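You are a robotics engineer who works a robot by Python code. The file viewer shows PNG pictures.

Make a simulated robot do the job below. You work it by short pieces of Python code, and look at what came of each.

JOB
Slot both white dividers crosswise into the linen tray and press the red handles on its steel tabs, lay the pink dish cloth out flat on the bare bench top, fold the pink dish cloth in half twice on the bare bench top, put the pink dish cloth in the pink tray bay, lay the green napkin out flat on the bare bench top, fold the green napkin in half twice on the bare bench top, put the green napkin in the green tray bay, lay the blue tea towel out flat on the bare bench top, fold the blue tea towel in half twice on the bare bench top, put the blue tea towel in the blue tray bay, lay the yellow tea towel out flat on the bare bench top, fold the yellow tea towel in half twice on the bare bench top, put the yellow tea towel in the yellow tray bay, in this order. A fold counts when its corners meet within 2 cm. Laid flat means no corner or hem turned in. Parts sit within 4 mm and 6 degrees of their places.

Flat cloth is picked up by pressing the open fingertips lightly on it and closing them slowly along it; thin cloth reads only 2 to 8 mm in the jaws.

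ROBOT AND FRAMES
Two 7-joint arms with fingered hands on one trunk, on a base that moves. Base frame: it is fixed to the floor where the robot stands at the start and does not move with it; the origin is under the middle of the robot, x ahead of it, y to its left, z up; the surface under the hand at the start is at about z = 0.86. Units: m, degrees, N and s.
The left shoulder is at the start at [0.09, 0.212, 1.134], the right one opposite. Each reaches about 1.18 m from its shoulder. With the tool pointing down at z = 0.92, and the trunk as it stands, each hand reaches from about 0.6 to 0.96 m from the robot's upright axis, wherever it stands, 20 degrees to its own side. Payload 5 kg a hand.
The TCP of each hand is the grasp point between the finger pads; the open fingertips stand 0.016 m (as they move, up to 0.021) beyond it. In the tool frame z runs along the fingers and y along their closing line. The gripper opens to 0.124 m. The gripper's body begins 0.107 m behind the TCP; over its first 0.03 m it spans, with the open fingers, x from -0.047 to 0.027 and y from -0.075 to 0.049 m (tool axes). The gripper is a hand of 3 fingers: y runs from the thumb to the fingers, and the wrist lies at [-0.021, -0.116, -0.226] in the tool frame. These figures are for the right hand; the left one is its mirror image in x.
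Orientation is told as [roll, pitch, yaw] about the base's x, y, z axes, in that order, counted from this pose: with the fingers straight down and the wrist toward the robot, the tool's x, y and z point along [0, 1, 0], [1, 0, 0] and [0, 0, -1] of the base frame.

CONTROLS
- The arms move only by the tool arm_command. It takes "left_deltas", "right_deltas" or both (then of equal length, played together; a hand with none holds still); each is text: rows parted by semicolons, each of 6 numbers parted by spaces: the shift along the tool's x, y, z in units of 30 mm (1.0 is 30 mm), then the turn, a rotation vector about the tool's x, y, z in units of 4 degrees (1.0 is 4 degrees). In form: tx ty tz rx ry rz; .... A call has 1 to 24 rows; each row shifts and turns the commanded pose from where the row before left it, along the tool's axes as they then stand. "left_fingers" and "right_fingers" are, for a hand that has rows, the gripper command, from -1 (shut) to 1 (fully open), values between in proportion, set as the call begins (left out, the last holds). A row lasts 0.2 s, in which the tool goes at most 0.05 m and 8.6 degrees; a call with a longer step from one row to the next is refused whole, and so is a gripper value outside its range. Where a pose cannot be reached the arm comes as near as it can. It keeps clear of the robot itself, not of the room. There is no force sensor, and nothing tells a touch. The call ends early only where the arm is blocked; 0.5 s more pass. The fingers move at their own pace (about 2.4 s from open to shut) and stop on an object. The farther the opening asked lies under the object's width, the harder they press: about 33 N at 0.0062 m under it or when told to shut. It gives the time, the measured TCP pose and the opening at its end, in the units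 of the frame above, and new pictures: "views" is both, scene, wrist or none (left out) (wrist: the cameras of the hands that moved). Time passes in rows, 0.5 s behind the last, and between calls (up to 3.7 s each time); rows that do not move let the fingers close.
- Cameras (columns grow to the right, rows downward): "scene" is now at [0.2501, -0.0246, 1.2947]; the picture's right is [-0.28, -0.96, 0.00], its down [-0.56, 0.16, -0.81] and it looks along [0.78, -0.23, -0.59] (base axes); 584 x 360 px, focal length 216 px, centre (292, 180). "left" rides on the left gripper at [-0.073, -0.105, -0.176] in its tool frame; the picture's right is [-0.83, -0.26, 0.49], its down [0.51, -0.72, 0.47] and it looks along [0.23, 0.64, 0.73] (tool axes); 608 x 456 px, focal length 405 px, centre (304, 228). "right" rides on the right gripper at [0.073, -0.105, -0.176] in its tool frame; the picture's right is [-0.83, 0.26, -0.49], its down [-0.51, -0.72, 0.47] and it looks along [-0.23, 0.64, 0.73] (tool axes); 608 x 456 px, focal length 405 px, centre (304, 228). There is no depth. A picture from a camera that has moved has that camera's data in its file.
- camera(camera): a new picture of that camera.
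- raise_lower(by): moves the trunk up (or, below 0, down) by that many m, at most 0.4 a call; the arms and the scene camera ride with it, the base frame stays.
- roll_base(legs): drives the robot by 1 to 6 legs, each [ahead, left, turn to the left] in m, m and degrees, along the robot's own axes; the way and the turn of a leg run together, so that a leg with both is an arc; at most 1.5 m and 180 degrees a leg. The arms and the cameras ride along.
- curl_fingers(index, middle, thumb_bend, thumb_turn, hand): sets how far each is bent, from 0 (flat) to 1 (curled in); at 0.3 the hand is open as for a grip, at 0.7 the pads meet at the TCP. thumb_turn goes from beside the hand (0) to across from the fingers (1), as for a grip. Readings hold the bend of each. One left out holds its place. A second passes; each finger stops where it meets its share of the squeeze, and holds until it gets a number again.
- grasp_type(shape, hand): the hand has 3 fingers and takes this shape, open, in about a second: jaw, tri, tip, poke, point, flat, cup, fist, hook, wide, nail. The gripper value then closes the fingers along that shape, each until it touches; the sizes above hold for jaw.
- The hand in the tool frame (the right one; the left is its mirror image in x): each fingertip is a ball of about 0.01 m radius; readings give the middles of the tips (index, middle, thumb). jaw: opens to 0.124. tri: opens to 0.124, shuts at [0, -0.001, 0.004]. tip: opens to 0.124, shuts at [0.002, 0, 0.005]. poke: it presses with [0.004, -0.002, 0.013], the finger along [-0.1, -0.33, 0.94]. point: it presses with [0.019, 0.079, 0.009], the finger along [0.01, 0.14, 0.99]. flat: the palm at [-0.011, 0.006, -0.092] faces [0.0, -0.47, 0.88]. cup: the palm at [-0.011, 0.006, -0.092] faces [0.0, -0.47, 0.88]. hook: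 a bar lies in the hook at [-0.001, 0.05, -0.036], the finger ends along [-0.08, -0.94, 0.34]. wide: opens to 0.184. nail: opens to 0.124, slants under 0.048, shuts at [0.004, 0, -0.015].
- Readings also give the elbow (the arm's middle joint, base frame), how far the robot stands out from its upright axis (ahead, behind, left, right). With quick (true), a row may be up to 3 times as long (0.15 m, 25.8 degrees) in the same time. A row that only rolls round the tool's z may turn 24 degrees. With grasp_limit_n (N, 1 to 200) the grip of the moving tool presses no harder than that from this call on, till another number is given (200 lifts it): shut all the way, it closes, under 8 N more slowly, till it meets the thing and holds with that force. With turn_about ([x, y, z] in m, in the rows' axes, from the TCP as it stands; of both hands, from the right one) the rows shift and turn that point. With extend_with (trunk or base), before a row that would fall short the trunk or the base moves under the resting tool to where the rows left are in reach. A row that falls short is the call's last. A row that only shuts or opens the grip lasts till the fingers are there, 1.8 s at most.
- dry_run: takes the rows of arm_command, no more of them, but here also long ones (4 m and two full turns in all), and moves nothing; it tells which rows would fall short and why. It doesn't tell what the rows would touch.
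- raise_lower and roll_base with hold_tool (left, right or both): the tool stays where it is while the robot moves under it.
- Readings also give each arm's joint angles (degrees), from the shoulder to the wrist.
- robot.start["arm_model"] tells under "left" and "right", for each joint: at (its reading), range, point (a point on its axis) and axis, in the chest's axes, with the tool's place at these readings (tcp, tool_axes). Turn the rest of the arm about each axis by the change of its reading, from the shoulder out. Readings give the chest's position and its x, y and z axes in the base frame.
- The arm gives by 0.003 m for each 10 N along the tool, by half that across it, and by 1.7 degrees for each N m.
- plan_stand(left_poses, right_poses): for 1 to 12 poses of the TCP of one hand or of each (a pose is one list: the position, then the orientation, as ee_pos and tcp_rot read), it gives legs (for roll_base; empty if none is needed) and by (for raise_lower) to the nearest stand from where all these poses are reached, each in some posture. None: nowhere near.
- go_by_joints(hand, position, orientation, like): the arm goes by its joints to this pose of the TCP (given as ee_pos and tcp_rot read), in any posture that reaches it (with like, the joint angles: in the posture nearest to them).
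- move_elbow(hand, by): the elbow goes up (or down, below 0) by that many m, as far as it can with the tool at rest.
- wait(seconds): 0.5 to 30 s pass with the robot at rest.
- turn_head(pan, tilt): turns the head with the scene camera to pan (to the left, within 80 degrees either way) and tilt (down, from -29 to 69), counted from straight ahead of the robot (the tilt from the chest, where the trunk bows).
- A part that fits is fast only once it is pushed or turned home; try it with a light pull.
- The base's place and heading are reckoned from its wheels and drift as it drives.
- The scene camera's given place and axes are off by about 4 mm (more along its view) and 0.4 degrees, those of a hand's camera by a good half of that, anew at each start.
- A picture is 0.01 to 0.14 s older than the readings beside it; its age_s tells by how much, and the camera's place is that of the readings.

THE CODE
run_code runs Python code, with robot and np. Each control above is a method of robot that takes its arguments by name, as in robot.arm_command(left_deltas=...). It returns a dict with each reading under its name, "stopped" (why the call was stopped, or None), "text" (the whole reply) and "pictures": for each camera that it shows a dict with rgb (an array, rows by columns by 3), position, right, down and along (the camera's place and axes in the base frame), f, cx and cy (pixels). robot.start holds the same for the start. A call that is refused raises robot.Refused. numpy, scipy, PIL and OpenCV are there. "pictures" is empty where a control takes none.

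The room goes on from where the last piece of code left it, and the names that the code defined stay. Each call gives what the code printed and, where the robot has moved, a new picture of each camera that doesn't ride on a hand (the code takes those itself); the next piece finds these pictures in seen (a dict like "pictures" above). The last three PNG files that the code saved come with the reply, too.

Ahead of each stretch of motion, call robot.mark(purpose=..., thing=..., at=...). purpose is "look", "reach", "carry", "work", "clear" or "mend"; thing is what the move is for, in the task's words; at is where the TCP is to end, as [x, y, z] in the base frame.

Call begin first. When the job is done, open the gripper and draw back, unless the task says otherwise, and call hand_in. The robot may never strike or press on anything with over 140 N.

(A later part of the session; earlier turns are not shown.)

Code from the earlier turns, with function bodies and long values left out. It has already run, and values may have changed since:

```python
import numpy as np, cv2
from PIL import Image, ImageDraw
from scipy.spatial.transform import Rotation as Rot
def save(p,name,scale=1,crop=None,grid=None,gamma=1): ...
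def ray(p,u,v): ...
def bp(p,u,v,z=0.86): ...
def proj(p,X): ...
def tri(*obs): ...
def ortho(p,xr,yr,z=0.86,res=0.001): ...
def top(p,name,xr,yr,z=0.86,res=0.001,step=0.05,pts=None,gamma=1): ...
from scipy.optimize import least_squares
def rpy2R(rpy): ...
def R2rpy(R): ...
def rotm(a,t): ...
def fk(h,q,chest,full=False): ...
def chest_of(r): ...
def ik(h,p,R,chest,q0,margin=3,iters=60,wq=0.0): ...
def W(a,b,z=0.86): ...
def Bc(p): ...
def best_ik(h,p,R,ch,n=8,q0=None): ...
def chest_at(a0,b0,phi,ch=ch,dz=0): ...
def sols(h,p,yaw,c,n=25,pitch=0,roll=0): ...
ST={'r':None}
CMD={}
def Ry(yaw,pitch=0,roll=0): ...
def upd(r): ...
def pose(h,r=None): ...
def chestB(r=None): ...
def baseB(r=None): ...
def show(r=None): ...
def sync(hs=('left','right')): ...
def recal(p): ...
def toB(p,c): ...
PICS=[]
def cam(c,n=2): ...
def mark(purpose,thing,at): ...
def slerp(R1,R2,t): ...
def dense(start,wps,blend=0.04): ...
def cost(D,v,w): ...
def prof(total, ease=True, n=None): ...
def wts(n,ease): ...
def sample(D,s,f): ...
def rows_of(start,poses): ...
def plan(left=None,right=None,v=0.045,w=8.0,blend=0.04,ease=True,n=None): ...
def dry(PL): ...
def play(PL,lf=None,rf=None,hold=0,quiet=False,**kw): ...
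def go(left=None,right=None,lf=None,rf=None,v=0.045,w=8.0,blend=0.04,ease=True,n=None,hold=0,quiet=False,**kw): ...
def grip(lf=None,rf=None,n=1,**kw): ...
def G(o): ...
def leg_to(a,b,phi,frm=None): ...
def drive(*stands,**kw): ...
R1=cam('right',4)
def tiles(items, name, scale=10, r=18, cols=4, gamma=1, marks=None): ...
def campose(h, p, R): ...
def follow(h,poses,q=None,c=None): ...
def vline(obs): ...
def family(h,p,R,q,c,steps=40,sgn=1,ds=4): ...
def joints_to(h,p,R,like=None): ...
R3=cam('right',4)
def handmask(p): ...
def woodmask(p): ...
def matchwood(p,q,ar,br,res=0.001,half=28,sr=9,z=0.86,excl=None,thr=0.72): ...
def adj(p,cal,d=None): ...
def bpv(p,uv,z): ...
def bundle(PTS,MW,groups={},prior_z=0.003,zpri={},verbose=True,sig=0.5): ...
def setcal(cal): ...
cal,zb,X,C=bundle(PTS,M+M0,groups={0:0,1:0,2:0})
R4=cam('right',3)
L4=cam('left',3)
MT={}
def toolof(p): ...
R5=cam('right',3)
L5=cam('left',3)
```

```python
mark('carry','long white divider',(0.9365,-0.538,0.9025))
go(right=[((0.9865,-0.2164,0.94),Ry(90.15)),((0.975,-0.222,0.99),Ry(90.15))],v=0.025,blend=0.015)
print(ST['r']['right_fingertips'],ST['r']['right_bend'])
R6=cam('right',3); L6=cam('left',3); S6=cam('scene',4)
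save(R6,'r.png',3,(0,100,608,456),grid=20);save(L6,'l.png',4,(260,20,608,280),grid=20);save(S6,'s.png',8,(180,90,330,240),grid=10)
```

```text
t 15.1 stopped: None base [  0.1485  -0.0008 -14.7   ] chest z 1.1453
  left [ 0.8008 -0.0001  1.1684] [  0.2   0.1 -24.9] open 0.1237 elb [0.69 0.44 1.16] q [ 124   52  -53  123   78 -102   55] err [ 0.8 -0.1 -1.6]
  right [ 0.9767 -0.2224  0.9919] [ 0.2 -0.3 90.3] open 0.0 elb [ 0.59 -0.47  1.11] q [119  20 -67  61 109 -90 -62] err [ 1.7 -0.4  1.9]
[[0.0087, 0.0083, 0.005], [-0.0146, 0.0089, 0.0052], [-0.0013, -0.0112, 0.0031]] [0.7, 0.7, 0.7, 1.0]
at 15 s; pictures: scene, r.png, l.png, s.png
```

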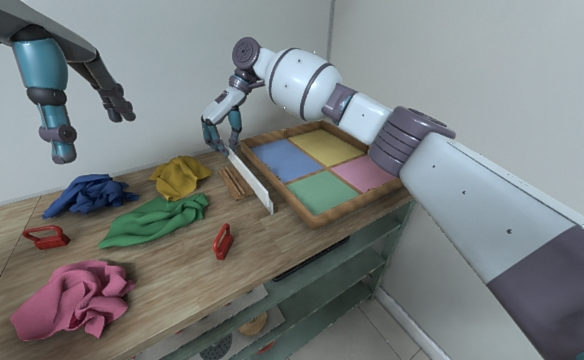

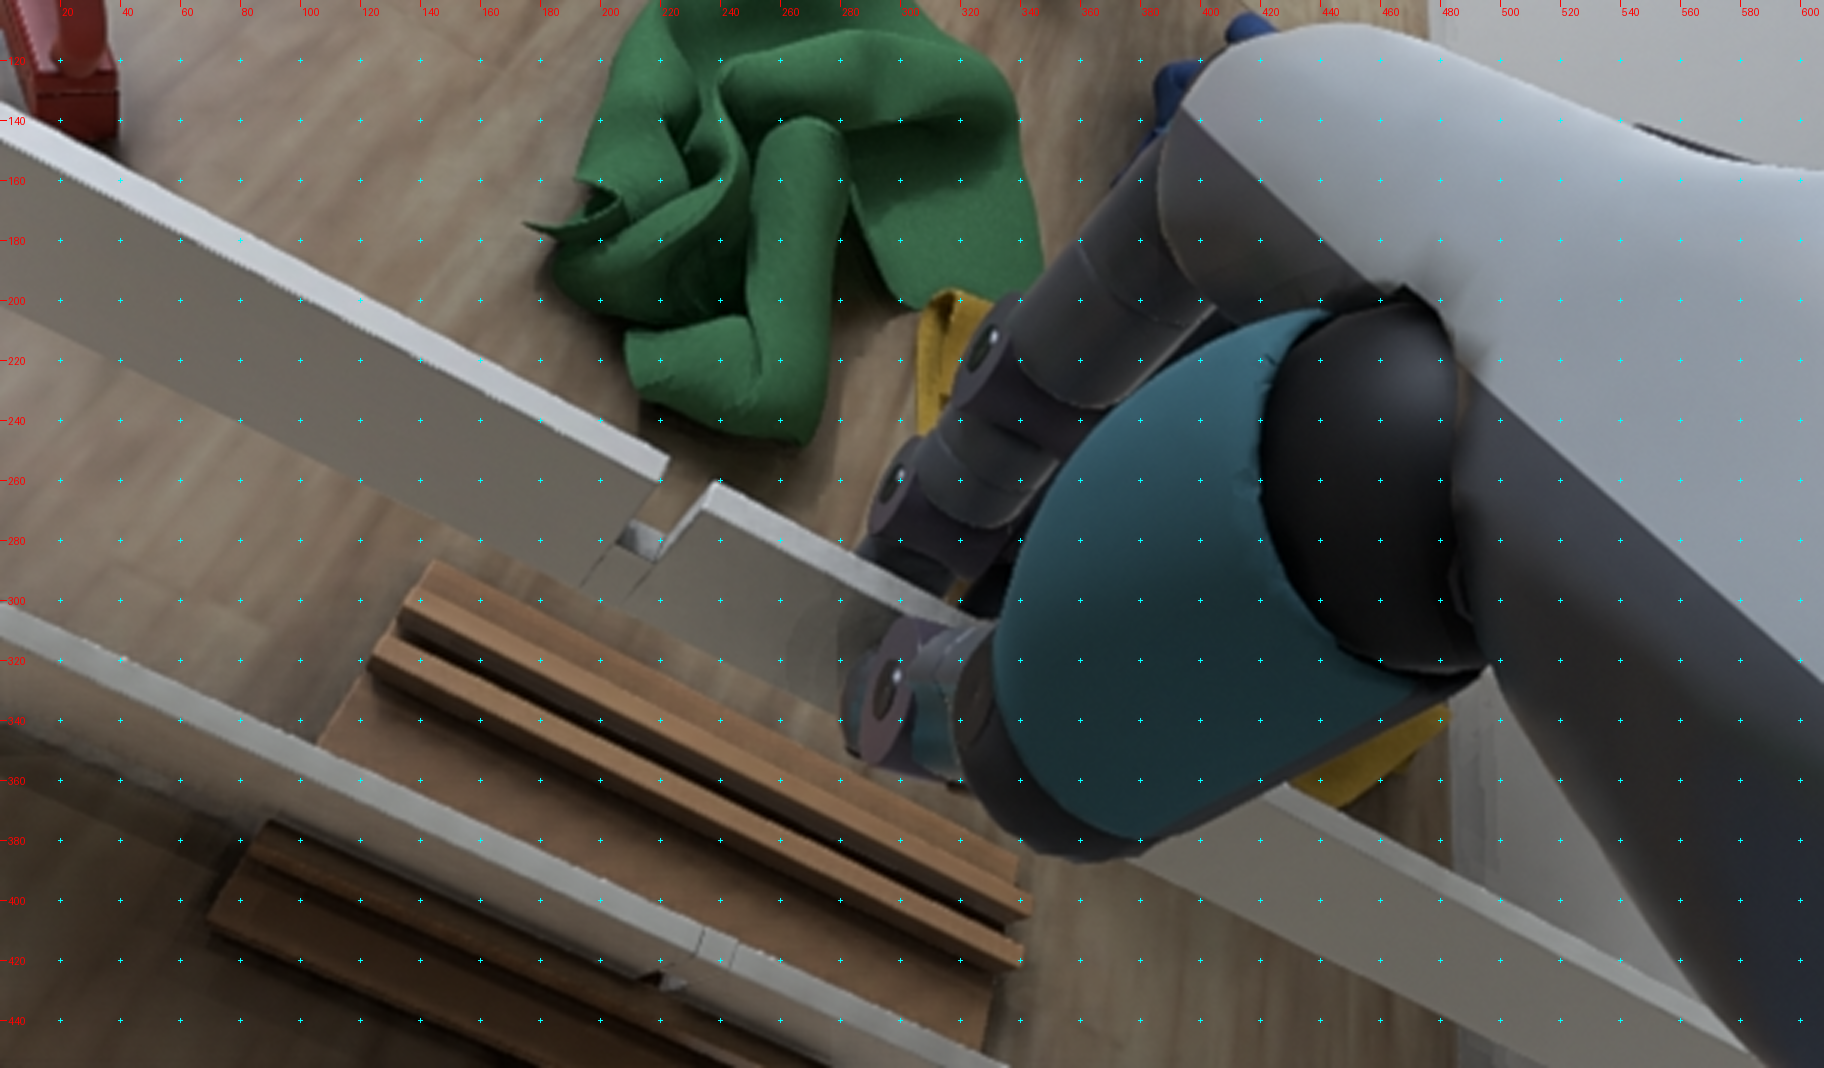

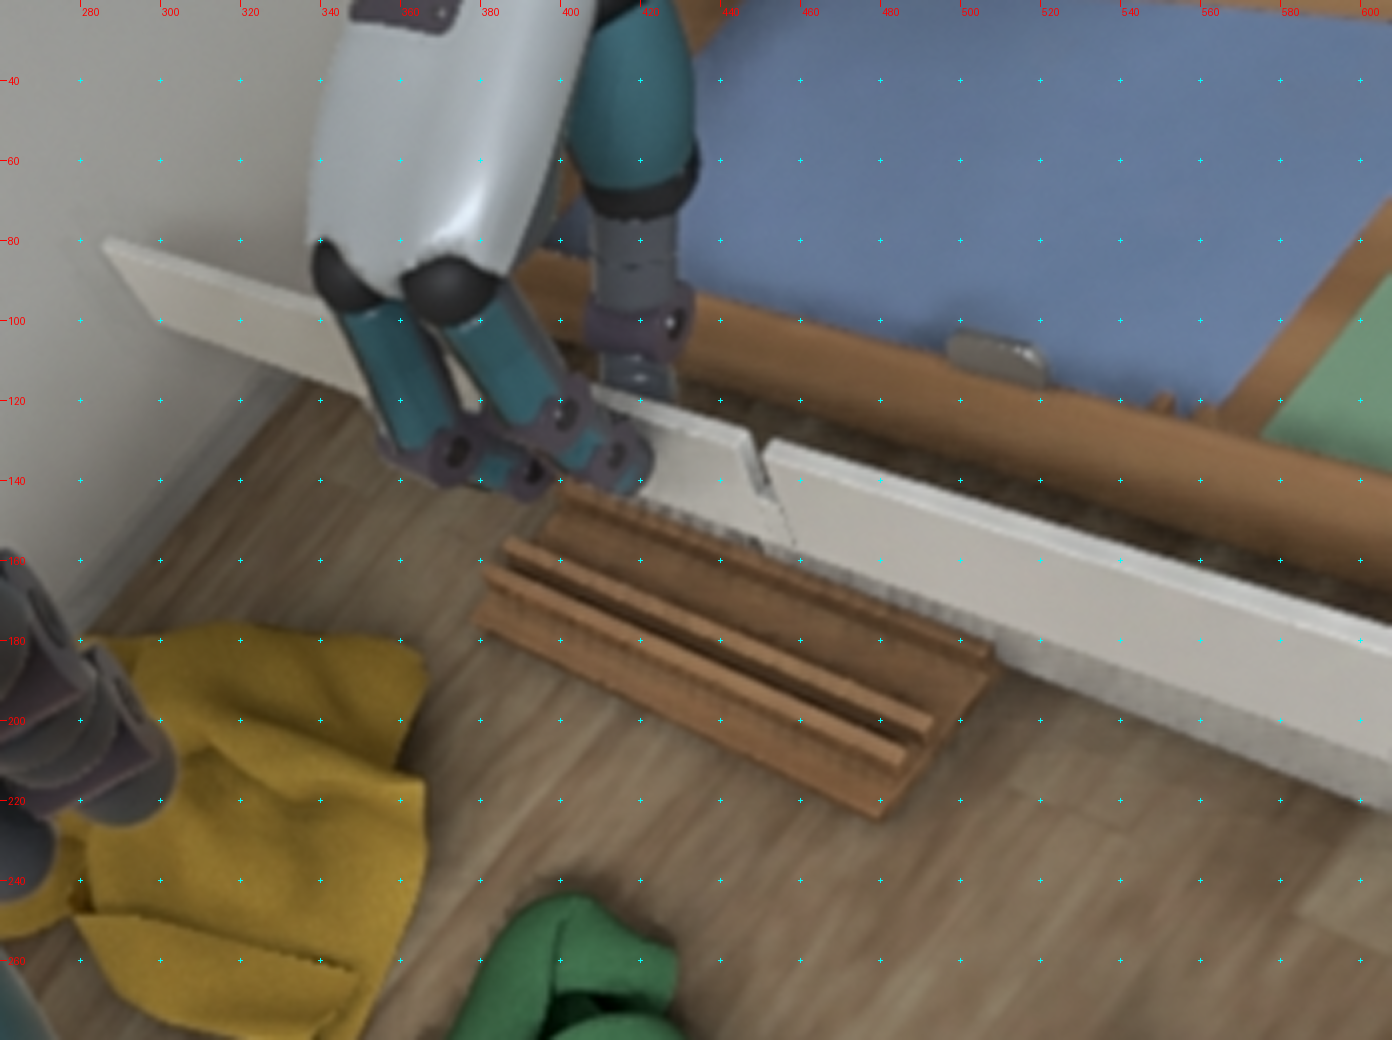

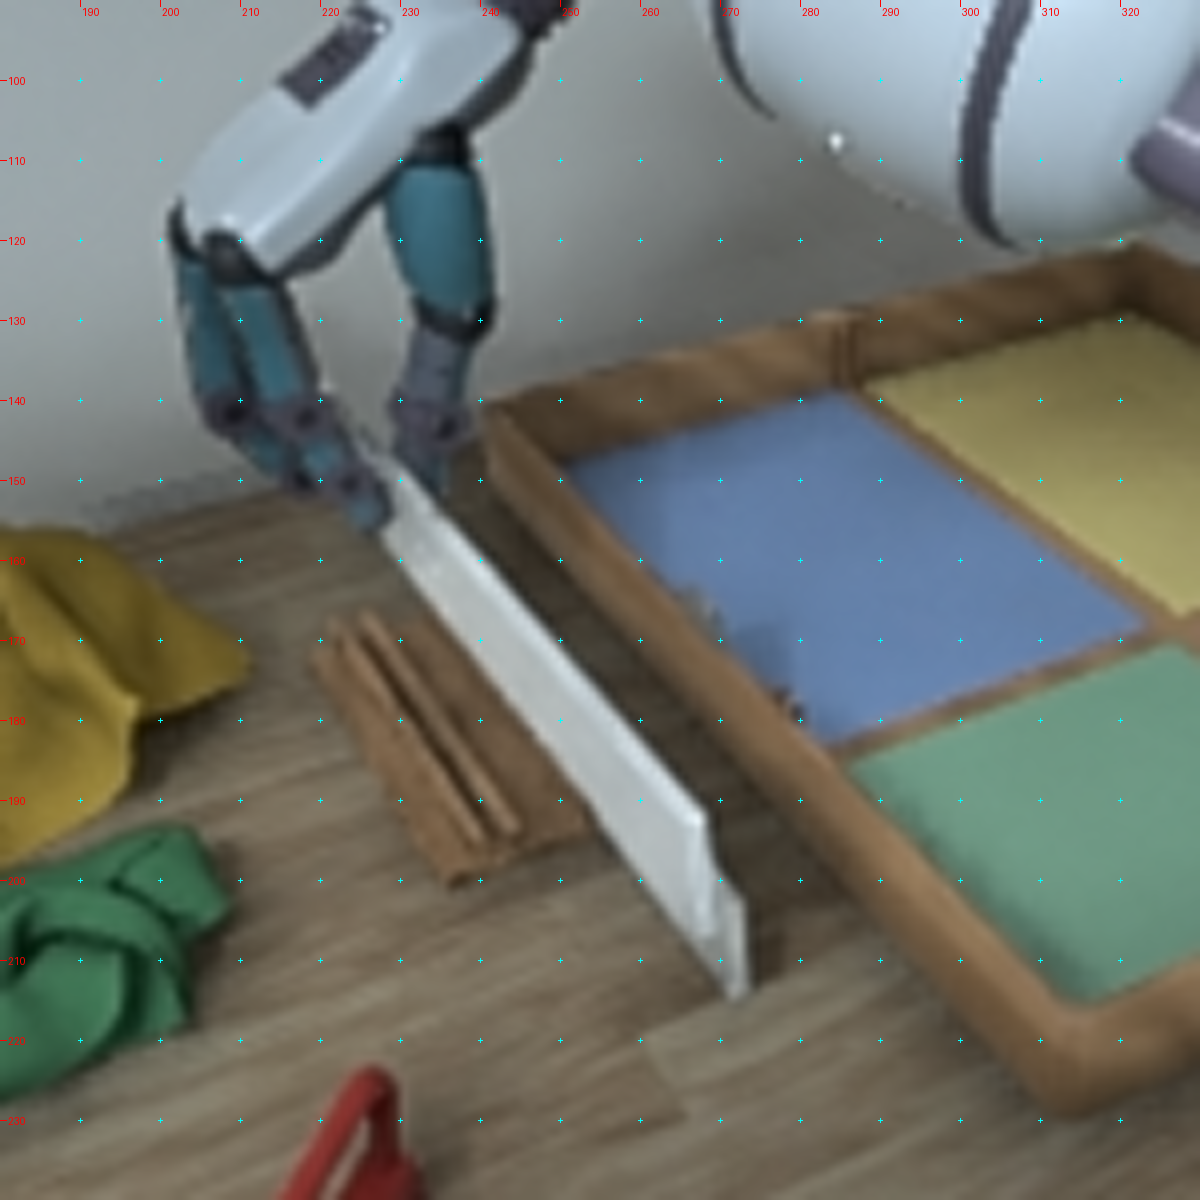

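```python
src6='''
from scipy.ndimage import map_coordinates
def snap(p,A,B,n=25,sr=4,pol=0,minstr=4,mask=None,chan=None):
    # edge points near the projected segment A-B; pol: sign of brightness step toward the normal (left-hand side of A->B in the picture)
    img=np.asarray(p['rgb'],np.float32); g=img.mean(2) if chan is None else img@np.array(chan,np.float32)
    T=np.linspace(0,1,n)[:,None]; X=np.asarray(A)*(1-T)+np.asarray(B)*T
    ok=((X-p['position'])@p['along'])>0.03
    if ok.sum()<2: return np.zeros((0,2))
    U=proj(p,X[ok]); t=U[-1]-U[0]; t/=np.linalg.norm(t); nr=np.array([t[1],-t[0]]); out=[]
    s=np.arange(-sr-1,sr+1.01,0.25); H,Wd=g.shape
    for u in U:
        if not(3<u[0]<Wd-3 and 3<u[1]<H-3): continue
        if mask is not None and not mask[int(u[1]),int(u[0])]: continue
        pr=np.mean([map_coordinates(g,((u+k*t+s[:,None]*nr)-0.5)[:,::-1].T,order=1,mode='nearest') for k in(-2,-1,0,1,2)],0)
        d=pr[6:]-pr[:-6]; d=np.abs(d) if pol==0 else d*pol; i=int(d.argmax())
        if d[i]<minstr or i<1 or i>len(d)-2: continue
        lo,hi=max(0,i-4),min(len(d),i+5); w=np.maximum(d[lo:hi]-0.5*d[i],0)
        out.append(u+nr*(s[3:-3][lo:hi]@w/w.sum()))
    return np.array(out).reshape(-1,2)
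def linedist(p,A,B,U):
    n=np.cross(np.asarray(A)-p['position'],np.asarray(B)-p['position'])
    l=np.array([n@p['right'],n@p['down'],n@p['along']*p['f']]); l/=np.linalg.norm(l[:2])
    return (U-[p['cx'],p['cy']])@l[:2]+l[2]
def T6(x): return Rot.from_euler('xyz',x[3:6],degrees=True).as_matrix(),np.asarray(x[:3])
def app(x,P): R,t=T6(x); return np.asarray(P)@R.T+t
def fitpose(x0,pts=(),lines=(),sig=(.01,.01,.01,10,5,5),verbose=True):
    x0=np.array(x0,float)
    def f(x):
        r=[(x-x0)/sig]
        for p,P,u,v in pts: r.append((proj(p,app(x,P))-[u,v])/0.5)
        for p,A,B,U in lines:
            if len(U): r.append(linedist(p,app(x,A),app(x,B),U)/0.3/np.sqrt(max(1,len(U)/6)))
        return np.concatenate(r)
    s=least_squares(f,x0,loss='soft_l1',x_scale=[.001]*3+[.2]*3)
    if verbose:
        print('pose',np.round(s.x,4),'sd',np.round(np.sqrt(np.diag(np.linalg.inv(s.jac.T@s.jac))),4))
        print(' pts',[np.round(proj(p,app(s.x,P))-[u,v],1).tolist() for p,P,u,v in pts])
        print(' lines',[(p['cam'][0],len(U),round(float(np.median(linedist(p,app(s.x,A),app(s.x,B),U))),2),round(float(np.std(linedist(p,app(s.x,A),app(s.x,B),U))),2)) for p,A,B,U in lines if len(U)])
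    return s.x
def boxlines(lo,hi):
    L=[]
    for ax in range(3):
        o=[k for k in range(3) if k!=ax]
        for s1 in (lo,hi):
            for s2 in (lo,hi):
                A=np.zeros(3);A[o[0]]=s1[o[0]];A[o[1]]=s2[o[1]];B=A.copy();A[ax]=lo[ax];B[ax]=hi[ax];L.append(np.array([A,B]))
    return L
def over(p,name,lines,scale=3,crop=None,grid=20,pts=(),gamma=1):
    save(p,name,scale,crop,grid,gamma); im=Image.open(name); d=ImageDraw.Draw(im); o=np.array(crop[:2]) if crop else np.zeros(2)
    for L in lines:
        L=np.asarray(L); X=np.concatenate([np.linspace(L[i],L[i+1],12) for i in range(len(L)-1)]); X=X[((X-p['position'])@p['along'])>0.03]
        if len(X)>1: d.line([tuple(x) for x in (proj(p,X)-o)*scale],fill=(255,0,255))
    for u in pts:
        X,Y=(np.array(u)-o)*scale; d.ellipse([X-1,Y-1,X+1,Y+1],fill=(0,255,0))
    im.save(name)
'''
exec(src6)
LA=0.5024/2; HD=0.0435; TD=0.003; nA=0.9355-0.9858
ptsA=[(R6,(nA+.004,TD,0),238.5,260.4),(R6,(nA+.004,-TD,0),234.5,267.5),(R6,(nA-.004,TD,0),223.2,252),(R6,(nA-.004,-TD,0),219.5,260.3),
 (L6,(LA,0,0),286.5,81),(L6,(LA,TD,-HD),299,101),(L6,(nA+.004,0,0),446.7,129),(L6,(nA-.004,0,0),452.3,131.7),(S6,(-LA,0,0),267.3,192),(S6,(-LA,0,-HD),268,207)]
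xA=fitpose([0.975,-0.222,1.0,0,0,0],ptsA)
def divlines(x,L,pics,sr=3):
    out=[]
    for p in pics:
        side=np.sign((T6(x)[0].T@(p['position']-x[:3]))[1]); m=handmask(p)
        for y,z in ((TD,0),(-TD,0),(side*TD,-HD)):
            if p['cam']=='scene' and z==0 and np.sign(y)==side: continue
            A,B=np.array([-L+.005,y,z]),np.array([L-.005,y,z])
            # polarity: the top face is brightest
            uA,uB,uC=proj(p,app(x,[(-.02,y,z),(.02,y,z),(0,0,0) if z==0 else (0,y,0)])); t=uB-uA; pol=np.sign((uC-uA)@np.array([t[1],-t[0]]))
            out.append((p,A,B,snap(p,app(x,A),app(x,B),n=60,sr=sr if p['cam']!='scene' else 1.5,pol=pol,mask=m,minstr=8)))
    return out
ln=divlines(xA,LA,[R6,L6]); xA=fitpose(xA,ptsA,ln)
BXA=boxlines((-LA,-TD,-HD),(LA,TD,0))
over(R6,'r.png',[app(xA,l) for l in BXA],3,(0,100,608,456),pts=np.concatenate([l[3] for l in ln if l[0] is R6]))
over(L6,'l.png',[app(xA,l) for l in BXA],4,(260,20,608,280),pts=np.concatenate([l[3] for l in ln if l[0] is L6]))
```

```text
pose [ 0.9763 -0.2228  1.0013  0.012  -0.1933  1.4983] sd [0.0002 0.0003 0.0004 1.4008 0.139  0.1457]
 pts [[0.0, -1.3], [-0.3, 1.5], [0.6, -0.8], [-0.4, 0.7], [-0.0, -0.6], [0.1, 0.2], [-0.8, 0.6], [-0.1, -0.1], [-0.1, -0.0], [0.7, -0.3]]
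 lines []
pose [ 0.9765 -0.2225  1.0006 -1.702  -0.3364  1.555 ] sd [0.0002 0.0001 0.0001 0.269  0.0756 0.0477]
 pts [[-0.1, -0.7], [-0.3, 1.9], [0.5, -0.1], [-0.4, 1.2], [-0.3, -0.4], [0.4, -0.1], [-0.9, 1.2], [-0.2, 0.5], [-0.1, 0.4], [1.1, -0.2]]
 lines [('r', 16, 0.51, 0.12), ('r', 15, -0.53, 0.23), ('l', 34, -0.19, 0.5), ('l', 47, 0.26, 0.77), ('l', 45, -0.09, 0.87)]
at 15 s; pictures: r.png, l.png
```

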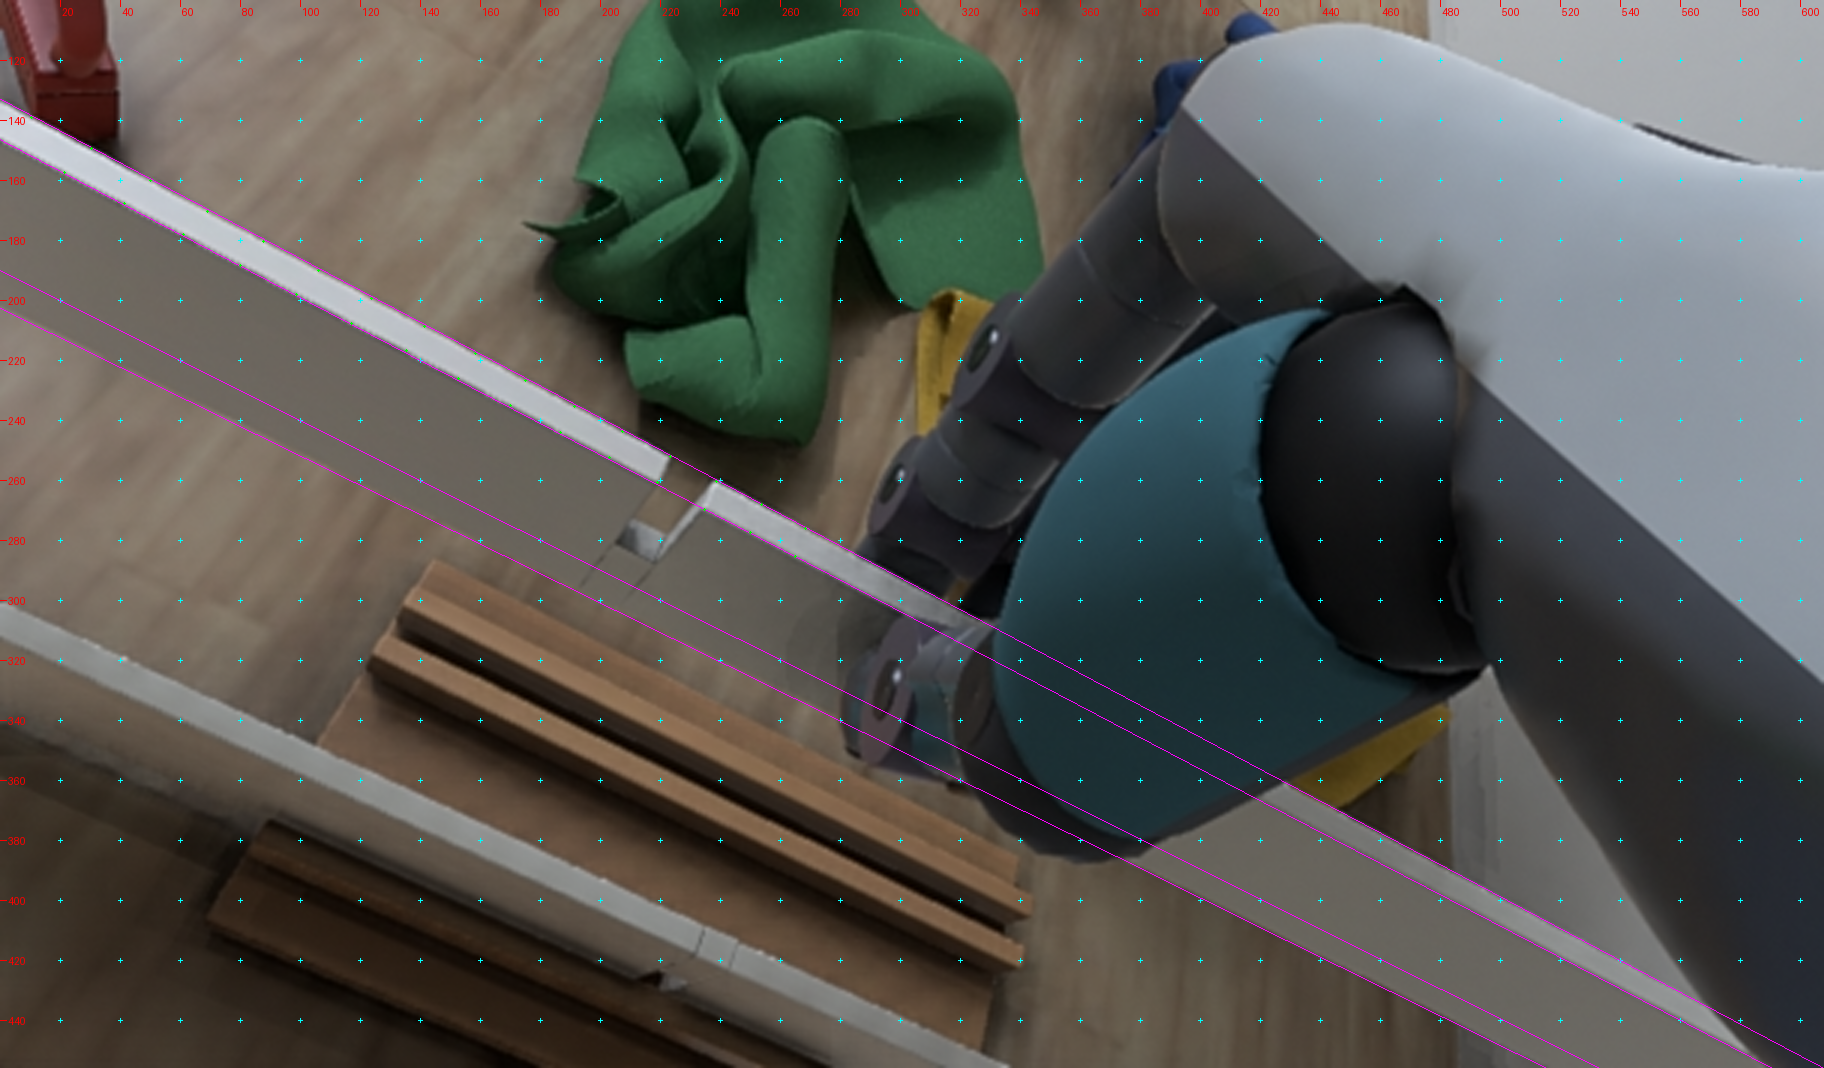

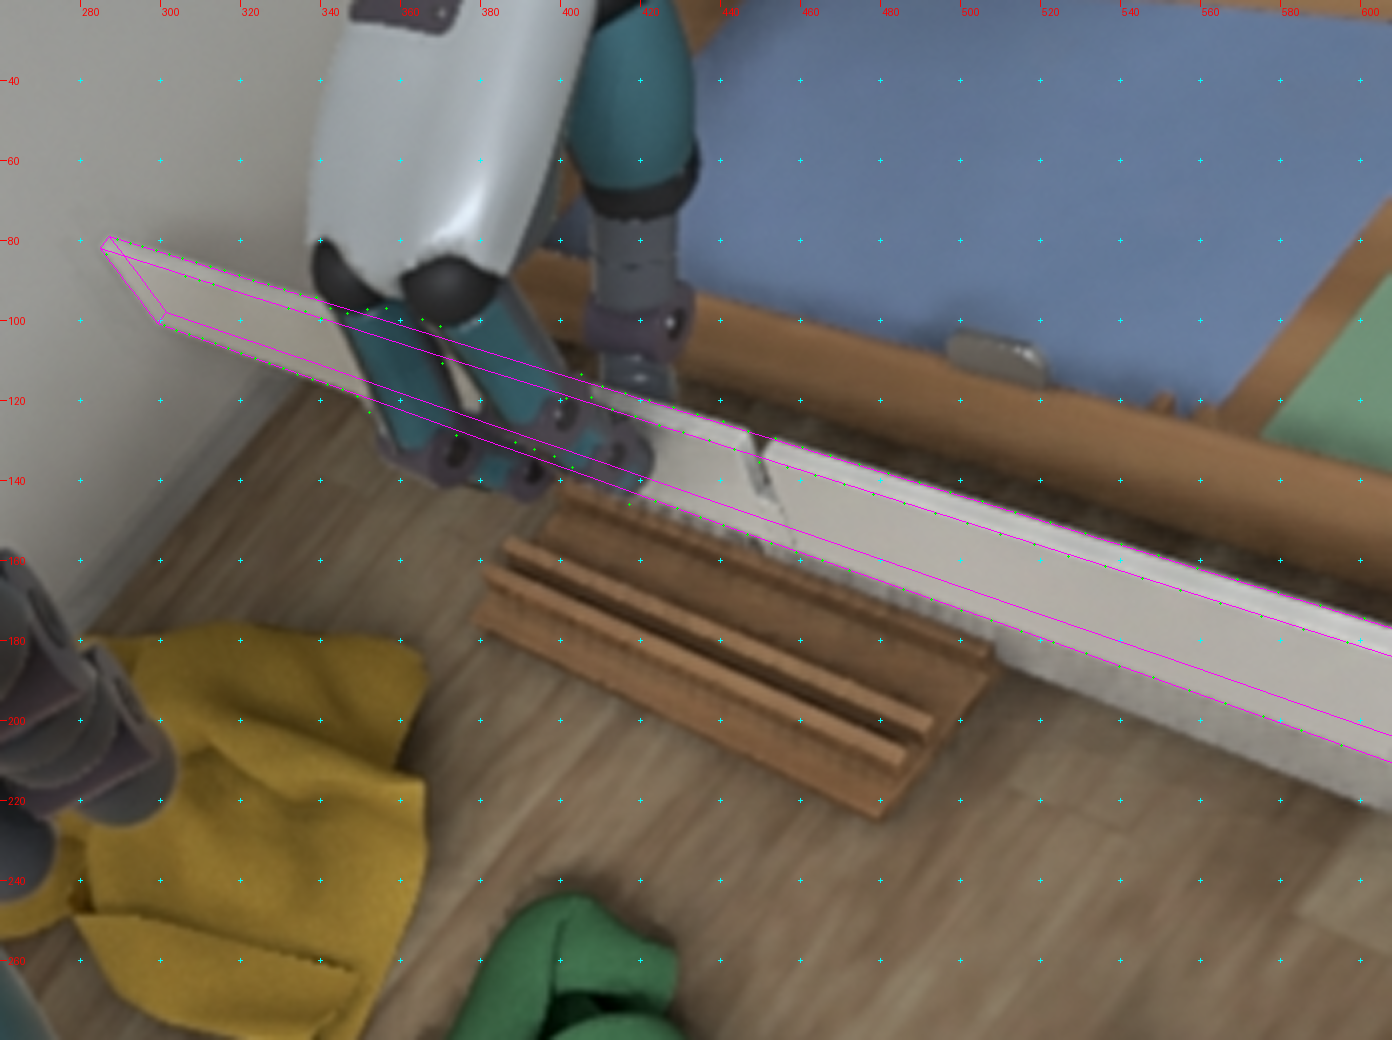

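```python
print(bp(R1,117.3,318.5,0.902),bp(R1,130.5,320.8,0.902),bp(R1,120,314.8,0.902),bp(R1,207.3,28.3,0.902),bp(R1,214.8,32,0.902),bp(R1,163.3,182.3,0.8677))
def retarget(h,xnow,xt):
    Rn,tn=T6(xnow);Rt,tt=T6(xt); D=Rt@Rn.T
    return (D@(CMD[h][0]-tn)+tt, D@CMD[h][1])
xT=np.array([0.9358,-0.5382,0.9695,0,0,0.1])
tg=retarget('right',xA,xT); print(tg[0],R2rpy(tg[1]))
pts=np.array([(0.68,-0.54,0.91),(1.18,-0.54,0.91),(0.885,-0.335,0.91),(0.885,-0.742,0.91),(0.93,-0.325,0.93),(0.93,-0.752,0.93)])
for p,y,pi in [((0.70,-0.26,1.13),-25,-5),((0.70,-0.28,1.12),-22,-8),((0.68,-0.28,1.12),-20,-8),((0.68,-0.3,1.12),-22,-5)]:
    c_=campose('left',p,Ry(y,pi)); f=follow('left',plan(left=[(p,Ry(y,pi))])['left'])[-1]
    print(p,y,pi,np.round(c_['position'],2),np.round(proj(c_,pts)).astype(int).tolist(),np.round(f[0]),round(f[1],4),np.round(f[2],2))
PL=plan(right=[((0.945,-0.40,1.0),tg[1]),(tg[0]+[0,0,0.03],tg[1]),tg],left=[((0.72,-0.10,1.16),Ry(-23,-2)),((0.68,-0.28,1.12),Ry(-22,-8))],v=0.035,blend=0.03)
print(len(PL['left']),dry(PL)['text'])
for h in PL:
    for q,e,el in follow(h,PL[h])[::3]: print(h,np.round(q),round(e,4),np.round(el,2))
```

```text
[ 0.6904 -0.5326  0.902 ] [ 0.6908 -0.5444  0.902 ] [ 0.6944 -0.5339  0.902 ] [ 1.1815 -0.5305  0.902 ] [ 1.1819 -0.5431  0.902 ] [ 0.8843 -0.5378  0.8677]
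[ 0.9343 -0.5373  0.9589] [ 0.378  -1.6932 88.6944]
(0.7, -0.26, 1.13) -25 -5 [ 0.56 -0.28  1.29] [[646, 183], [323, 95], [353, 252], [555, 20], [319, 235], [525, 2]] [ 129.   20.  -66.  121.   64. -108.   81.] 0.0 [0.77 0.19 1.19]
(0.7, -0.28, 1.12) -22 -8 [ 0.56 -0.3   1.28] [[661, 211], [336, 105], [352, 267], [575, 35], [319, 247], [544, 15]] [ 129.   17.  -68.  121.   59. -109.   85.] 0.0002 [0.77 0.17 1.19]
(0.68, -0.28, 1.12) -20 -8 [ 0.54 -0.3   1.28] [[646, 206], [340, 97], [348, 256], [576, 31], [316, 236], [546, 11]] [ 130.   16.  -69.  122.   60. -112.   89.] 0.0 [0.77 0.15 1.2 ]
(0.68, -0.3, 1.12) -22 -5 [ 0.55 -0.32  1.28] [[610, 207], [313, 96], [325, 260], [542, 30], [293, 241], [514, 9]] [ 130.   14.  -69.  119.   62. -110.   87.] 0.0 [0.76 0.14 1.2 ]
12 every row is in reach
left fingertips at the last pose, as now bent (base frame): [[0.635, -0.496, 1.125], [0.651, -0.477, 1.124], [0.527, -0.404, 1.107]]
right fingertips at the last pose, as now bent (base frame): [[0.759, -0.751, 0.954], [0.781, -0.757, 0.954], [0.762, -0.772, 0.956]]
left [ 125.   50.  -53.  124.   78. -103.   57.] 0.0 [0.7  0.43 1.16]
left [ 128.   41.  -56.  129.   76. -107.   70.] 0.0 [0.73 0.37 1.18]
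left [ 129.   31.  -61.  128.   71. -109.   80.] 0.0 [0.76 0.28 1.19]
left [ 130.   20.  -67.  125.   64. -110.   86.] 0.0 [0.77 0.19 1.2 ]
right [118.  22. -67.  62. 109. -90. -63.] 0.0 [ 0.59 -0.49  1.1 ]
right [118.  28. -66.  61. 111. -94. -68.] 0.0 [ 0.56 -0.53  1.11]
right [119.  32. -65.  55. 112. -98. -75.] 0.0 [ 0.53 -0.56  1.11]
right [ 120.   33.  -65.   43.  111. -104.  -86.] 0.0 [ 0.53 -0.56  1.12]
at 15 s; pictures: scene
```

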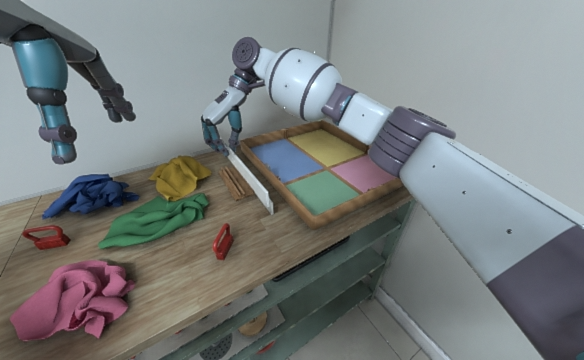

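```python
obs=((0.68,-0.29,1.12),Ry(-30,-4))
print(np.round(proj(campose('left',*obs),pts)).astype(int).tolist())
PL=plan(right=[((0.945,-0.40,1.0),tg[1]),(tg[0]+[0,0,0.03],tg[1]),tg],left=[((0.73,-0.08,1.16),Ry(-26,-1)),obs],v=0.032,blend=0.03)
play(PL)
R7=cam('right',3); L7=cam('left',4); S7=cam('scene',4)
over(L7,'l.png',[app(xT,l) for l in BXA],4,(220,20,608,300));over(R7,'r.png',[app(xT,l) for l in BXA],3,(0,50,608,456))
```

```text
[[573, 183], [278, 111], [311, 266], [488, 33], [277, 250], [460, 16]]
t 18.1 stopped: None base [  0.1485  -0.0008 -14.7   ] chest z 1.1469
  left [ 0.6786 -0.2924  1.1201] [  0.1  -3.8 -30. ] open 0.1237 elb [0.76 0.18 1.22] q [ 133   18  -72  120   67 -100   81] err [-1.4 -2.4  0.1]
  right [ 0.9351 -0.5344  0.9578] [ 0.5 -2.  88.6] open 0.0 elb [ 0.53 -0.56  1.11] q [ 118   32  -64   41  109 -104  -89] err [ 0.8  2.9 -1.1]
at 18 s; pictures: scene, l.png, r.png
```

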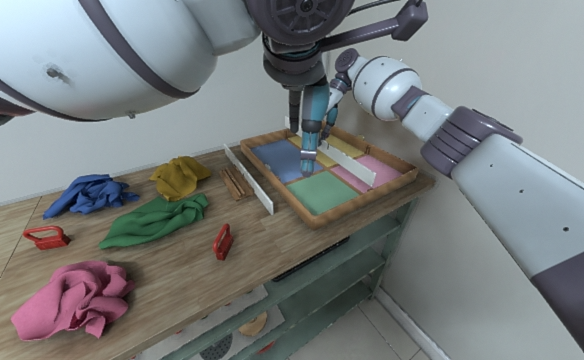

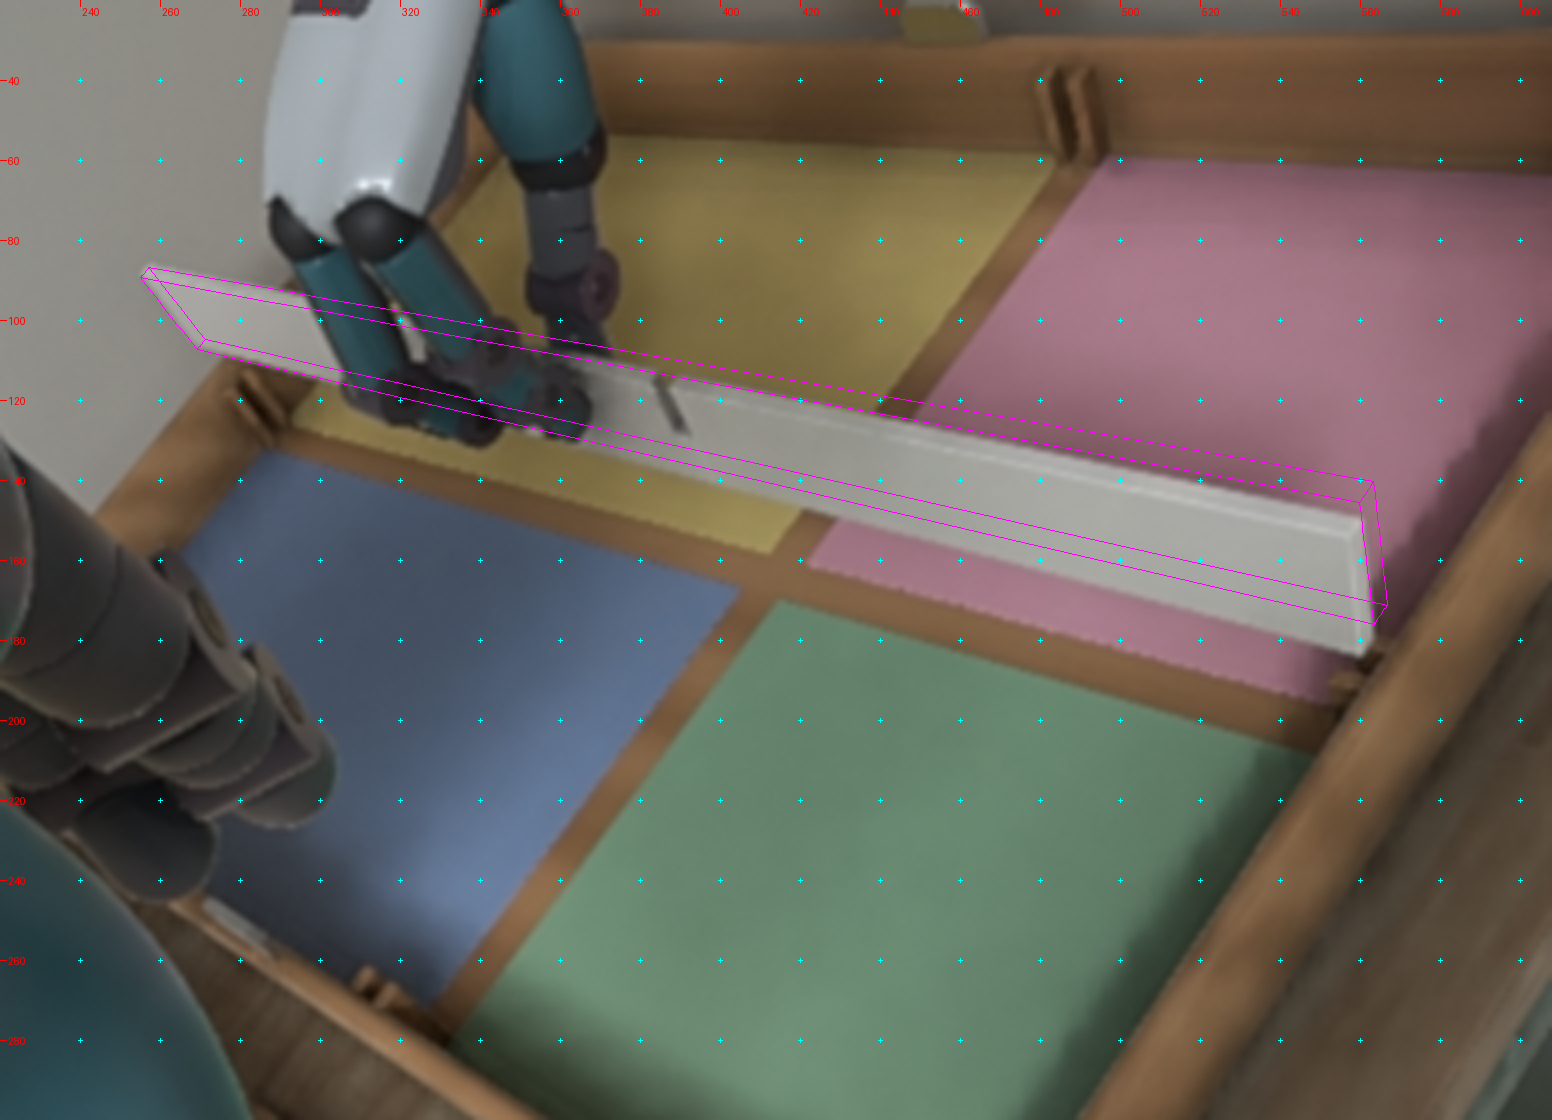

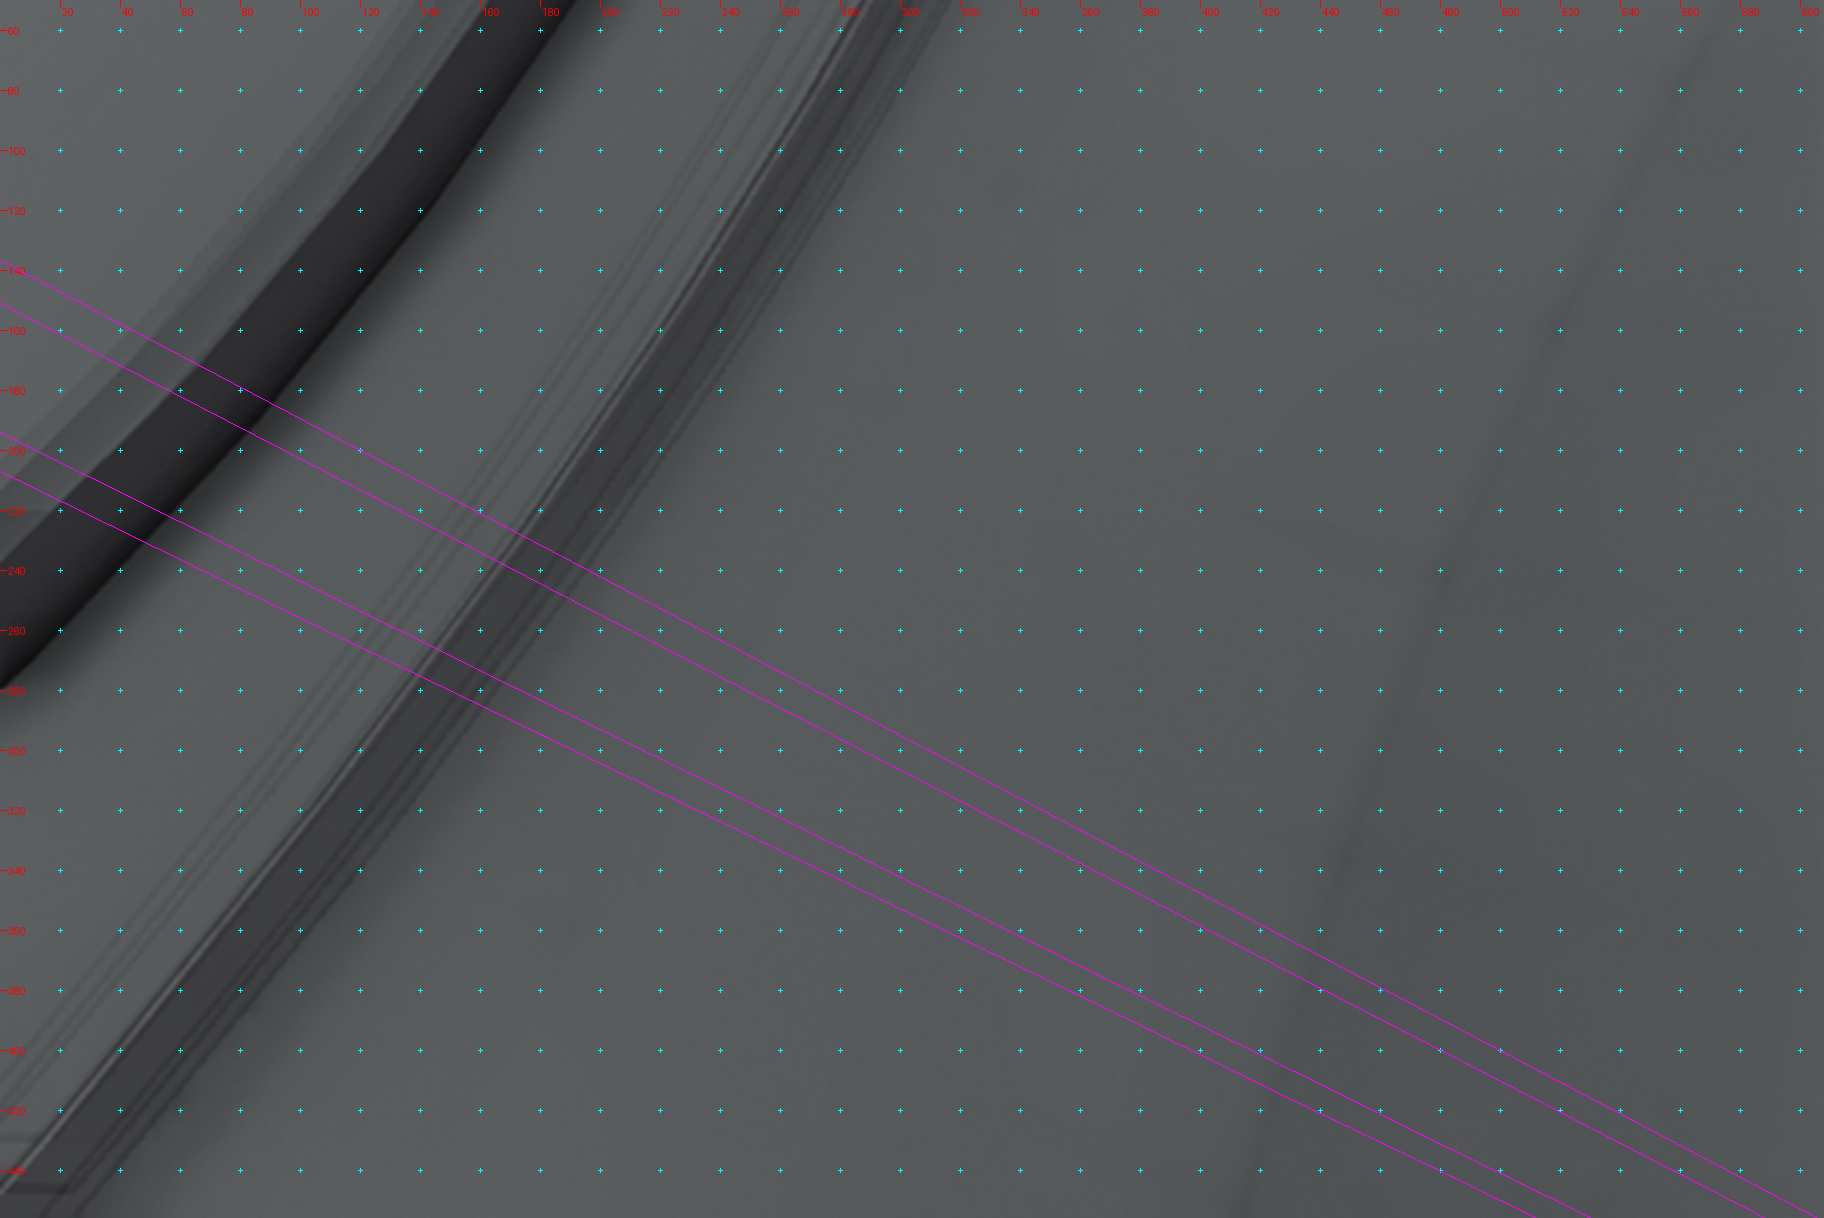

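```python
L7b=cam('left',4); S7b=cam('scene',8)
print(L7b['position'],L7['position'])
tiles([(L7b,561,170),(L7b,266,100),(L7b,285,120),(L7b,414,162),(L7b,488,48),(L7b,315,268),(L7b,387,121),(L7b,560,190),(S7b,372,180),(S7b,287,125),(S7b,330,160),(L7b,456,27)],'t.png',scale=10,r=22)
```

```text
[ 0.5451 -0.2966  1.2855] [ 0.5451 -0.2966  1.2855]
at 18 s; pictures: t.png
```

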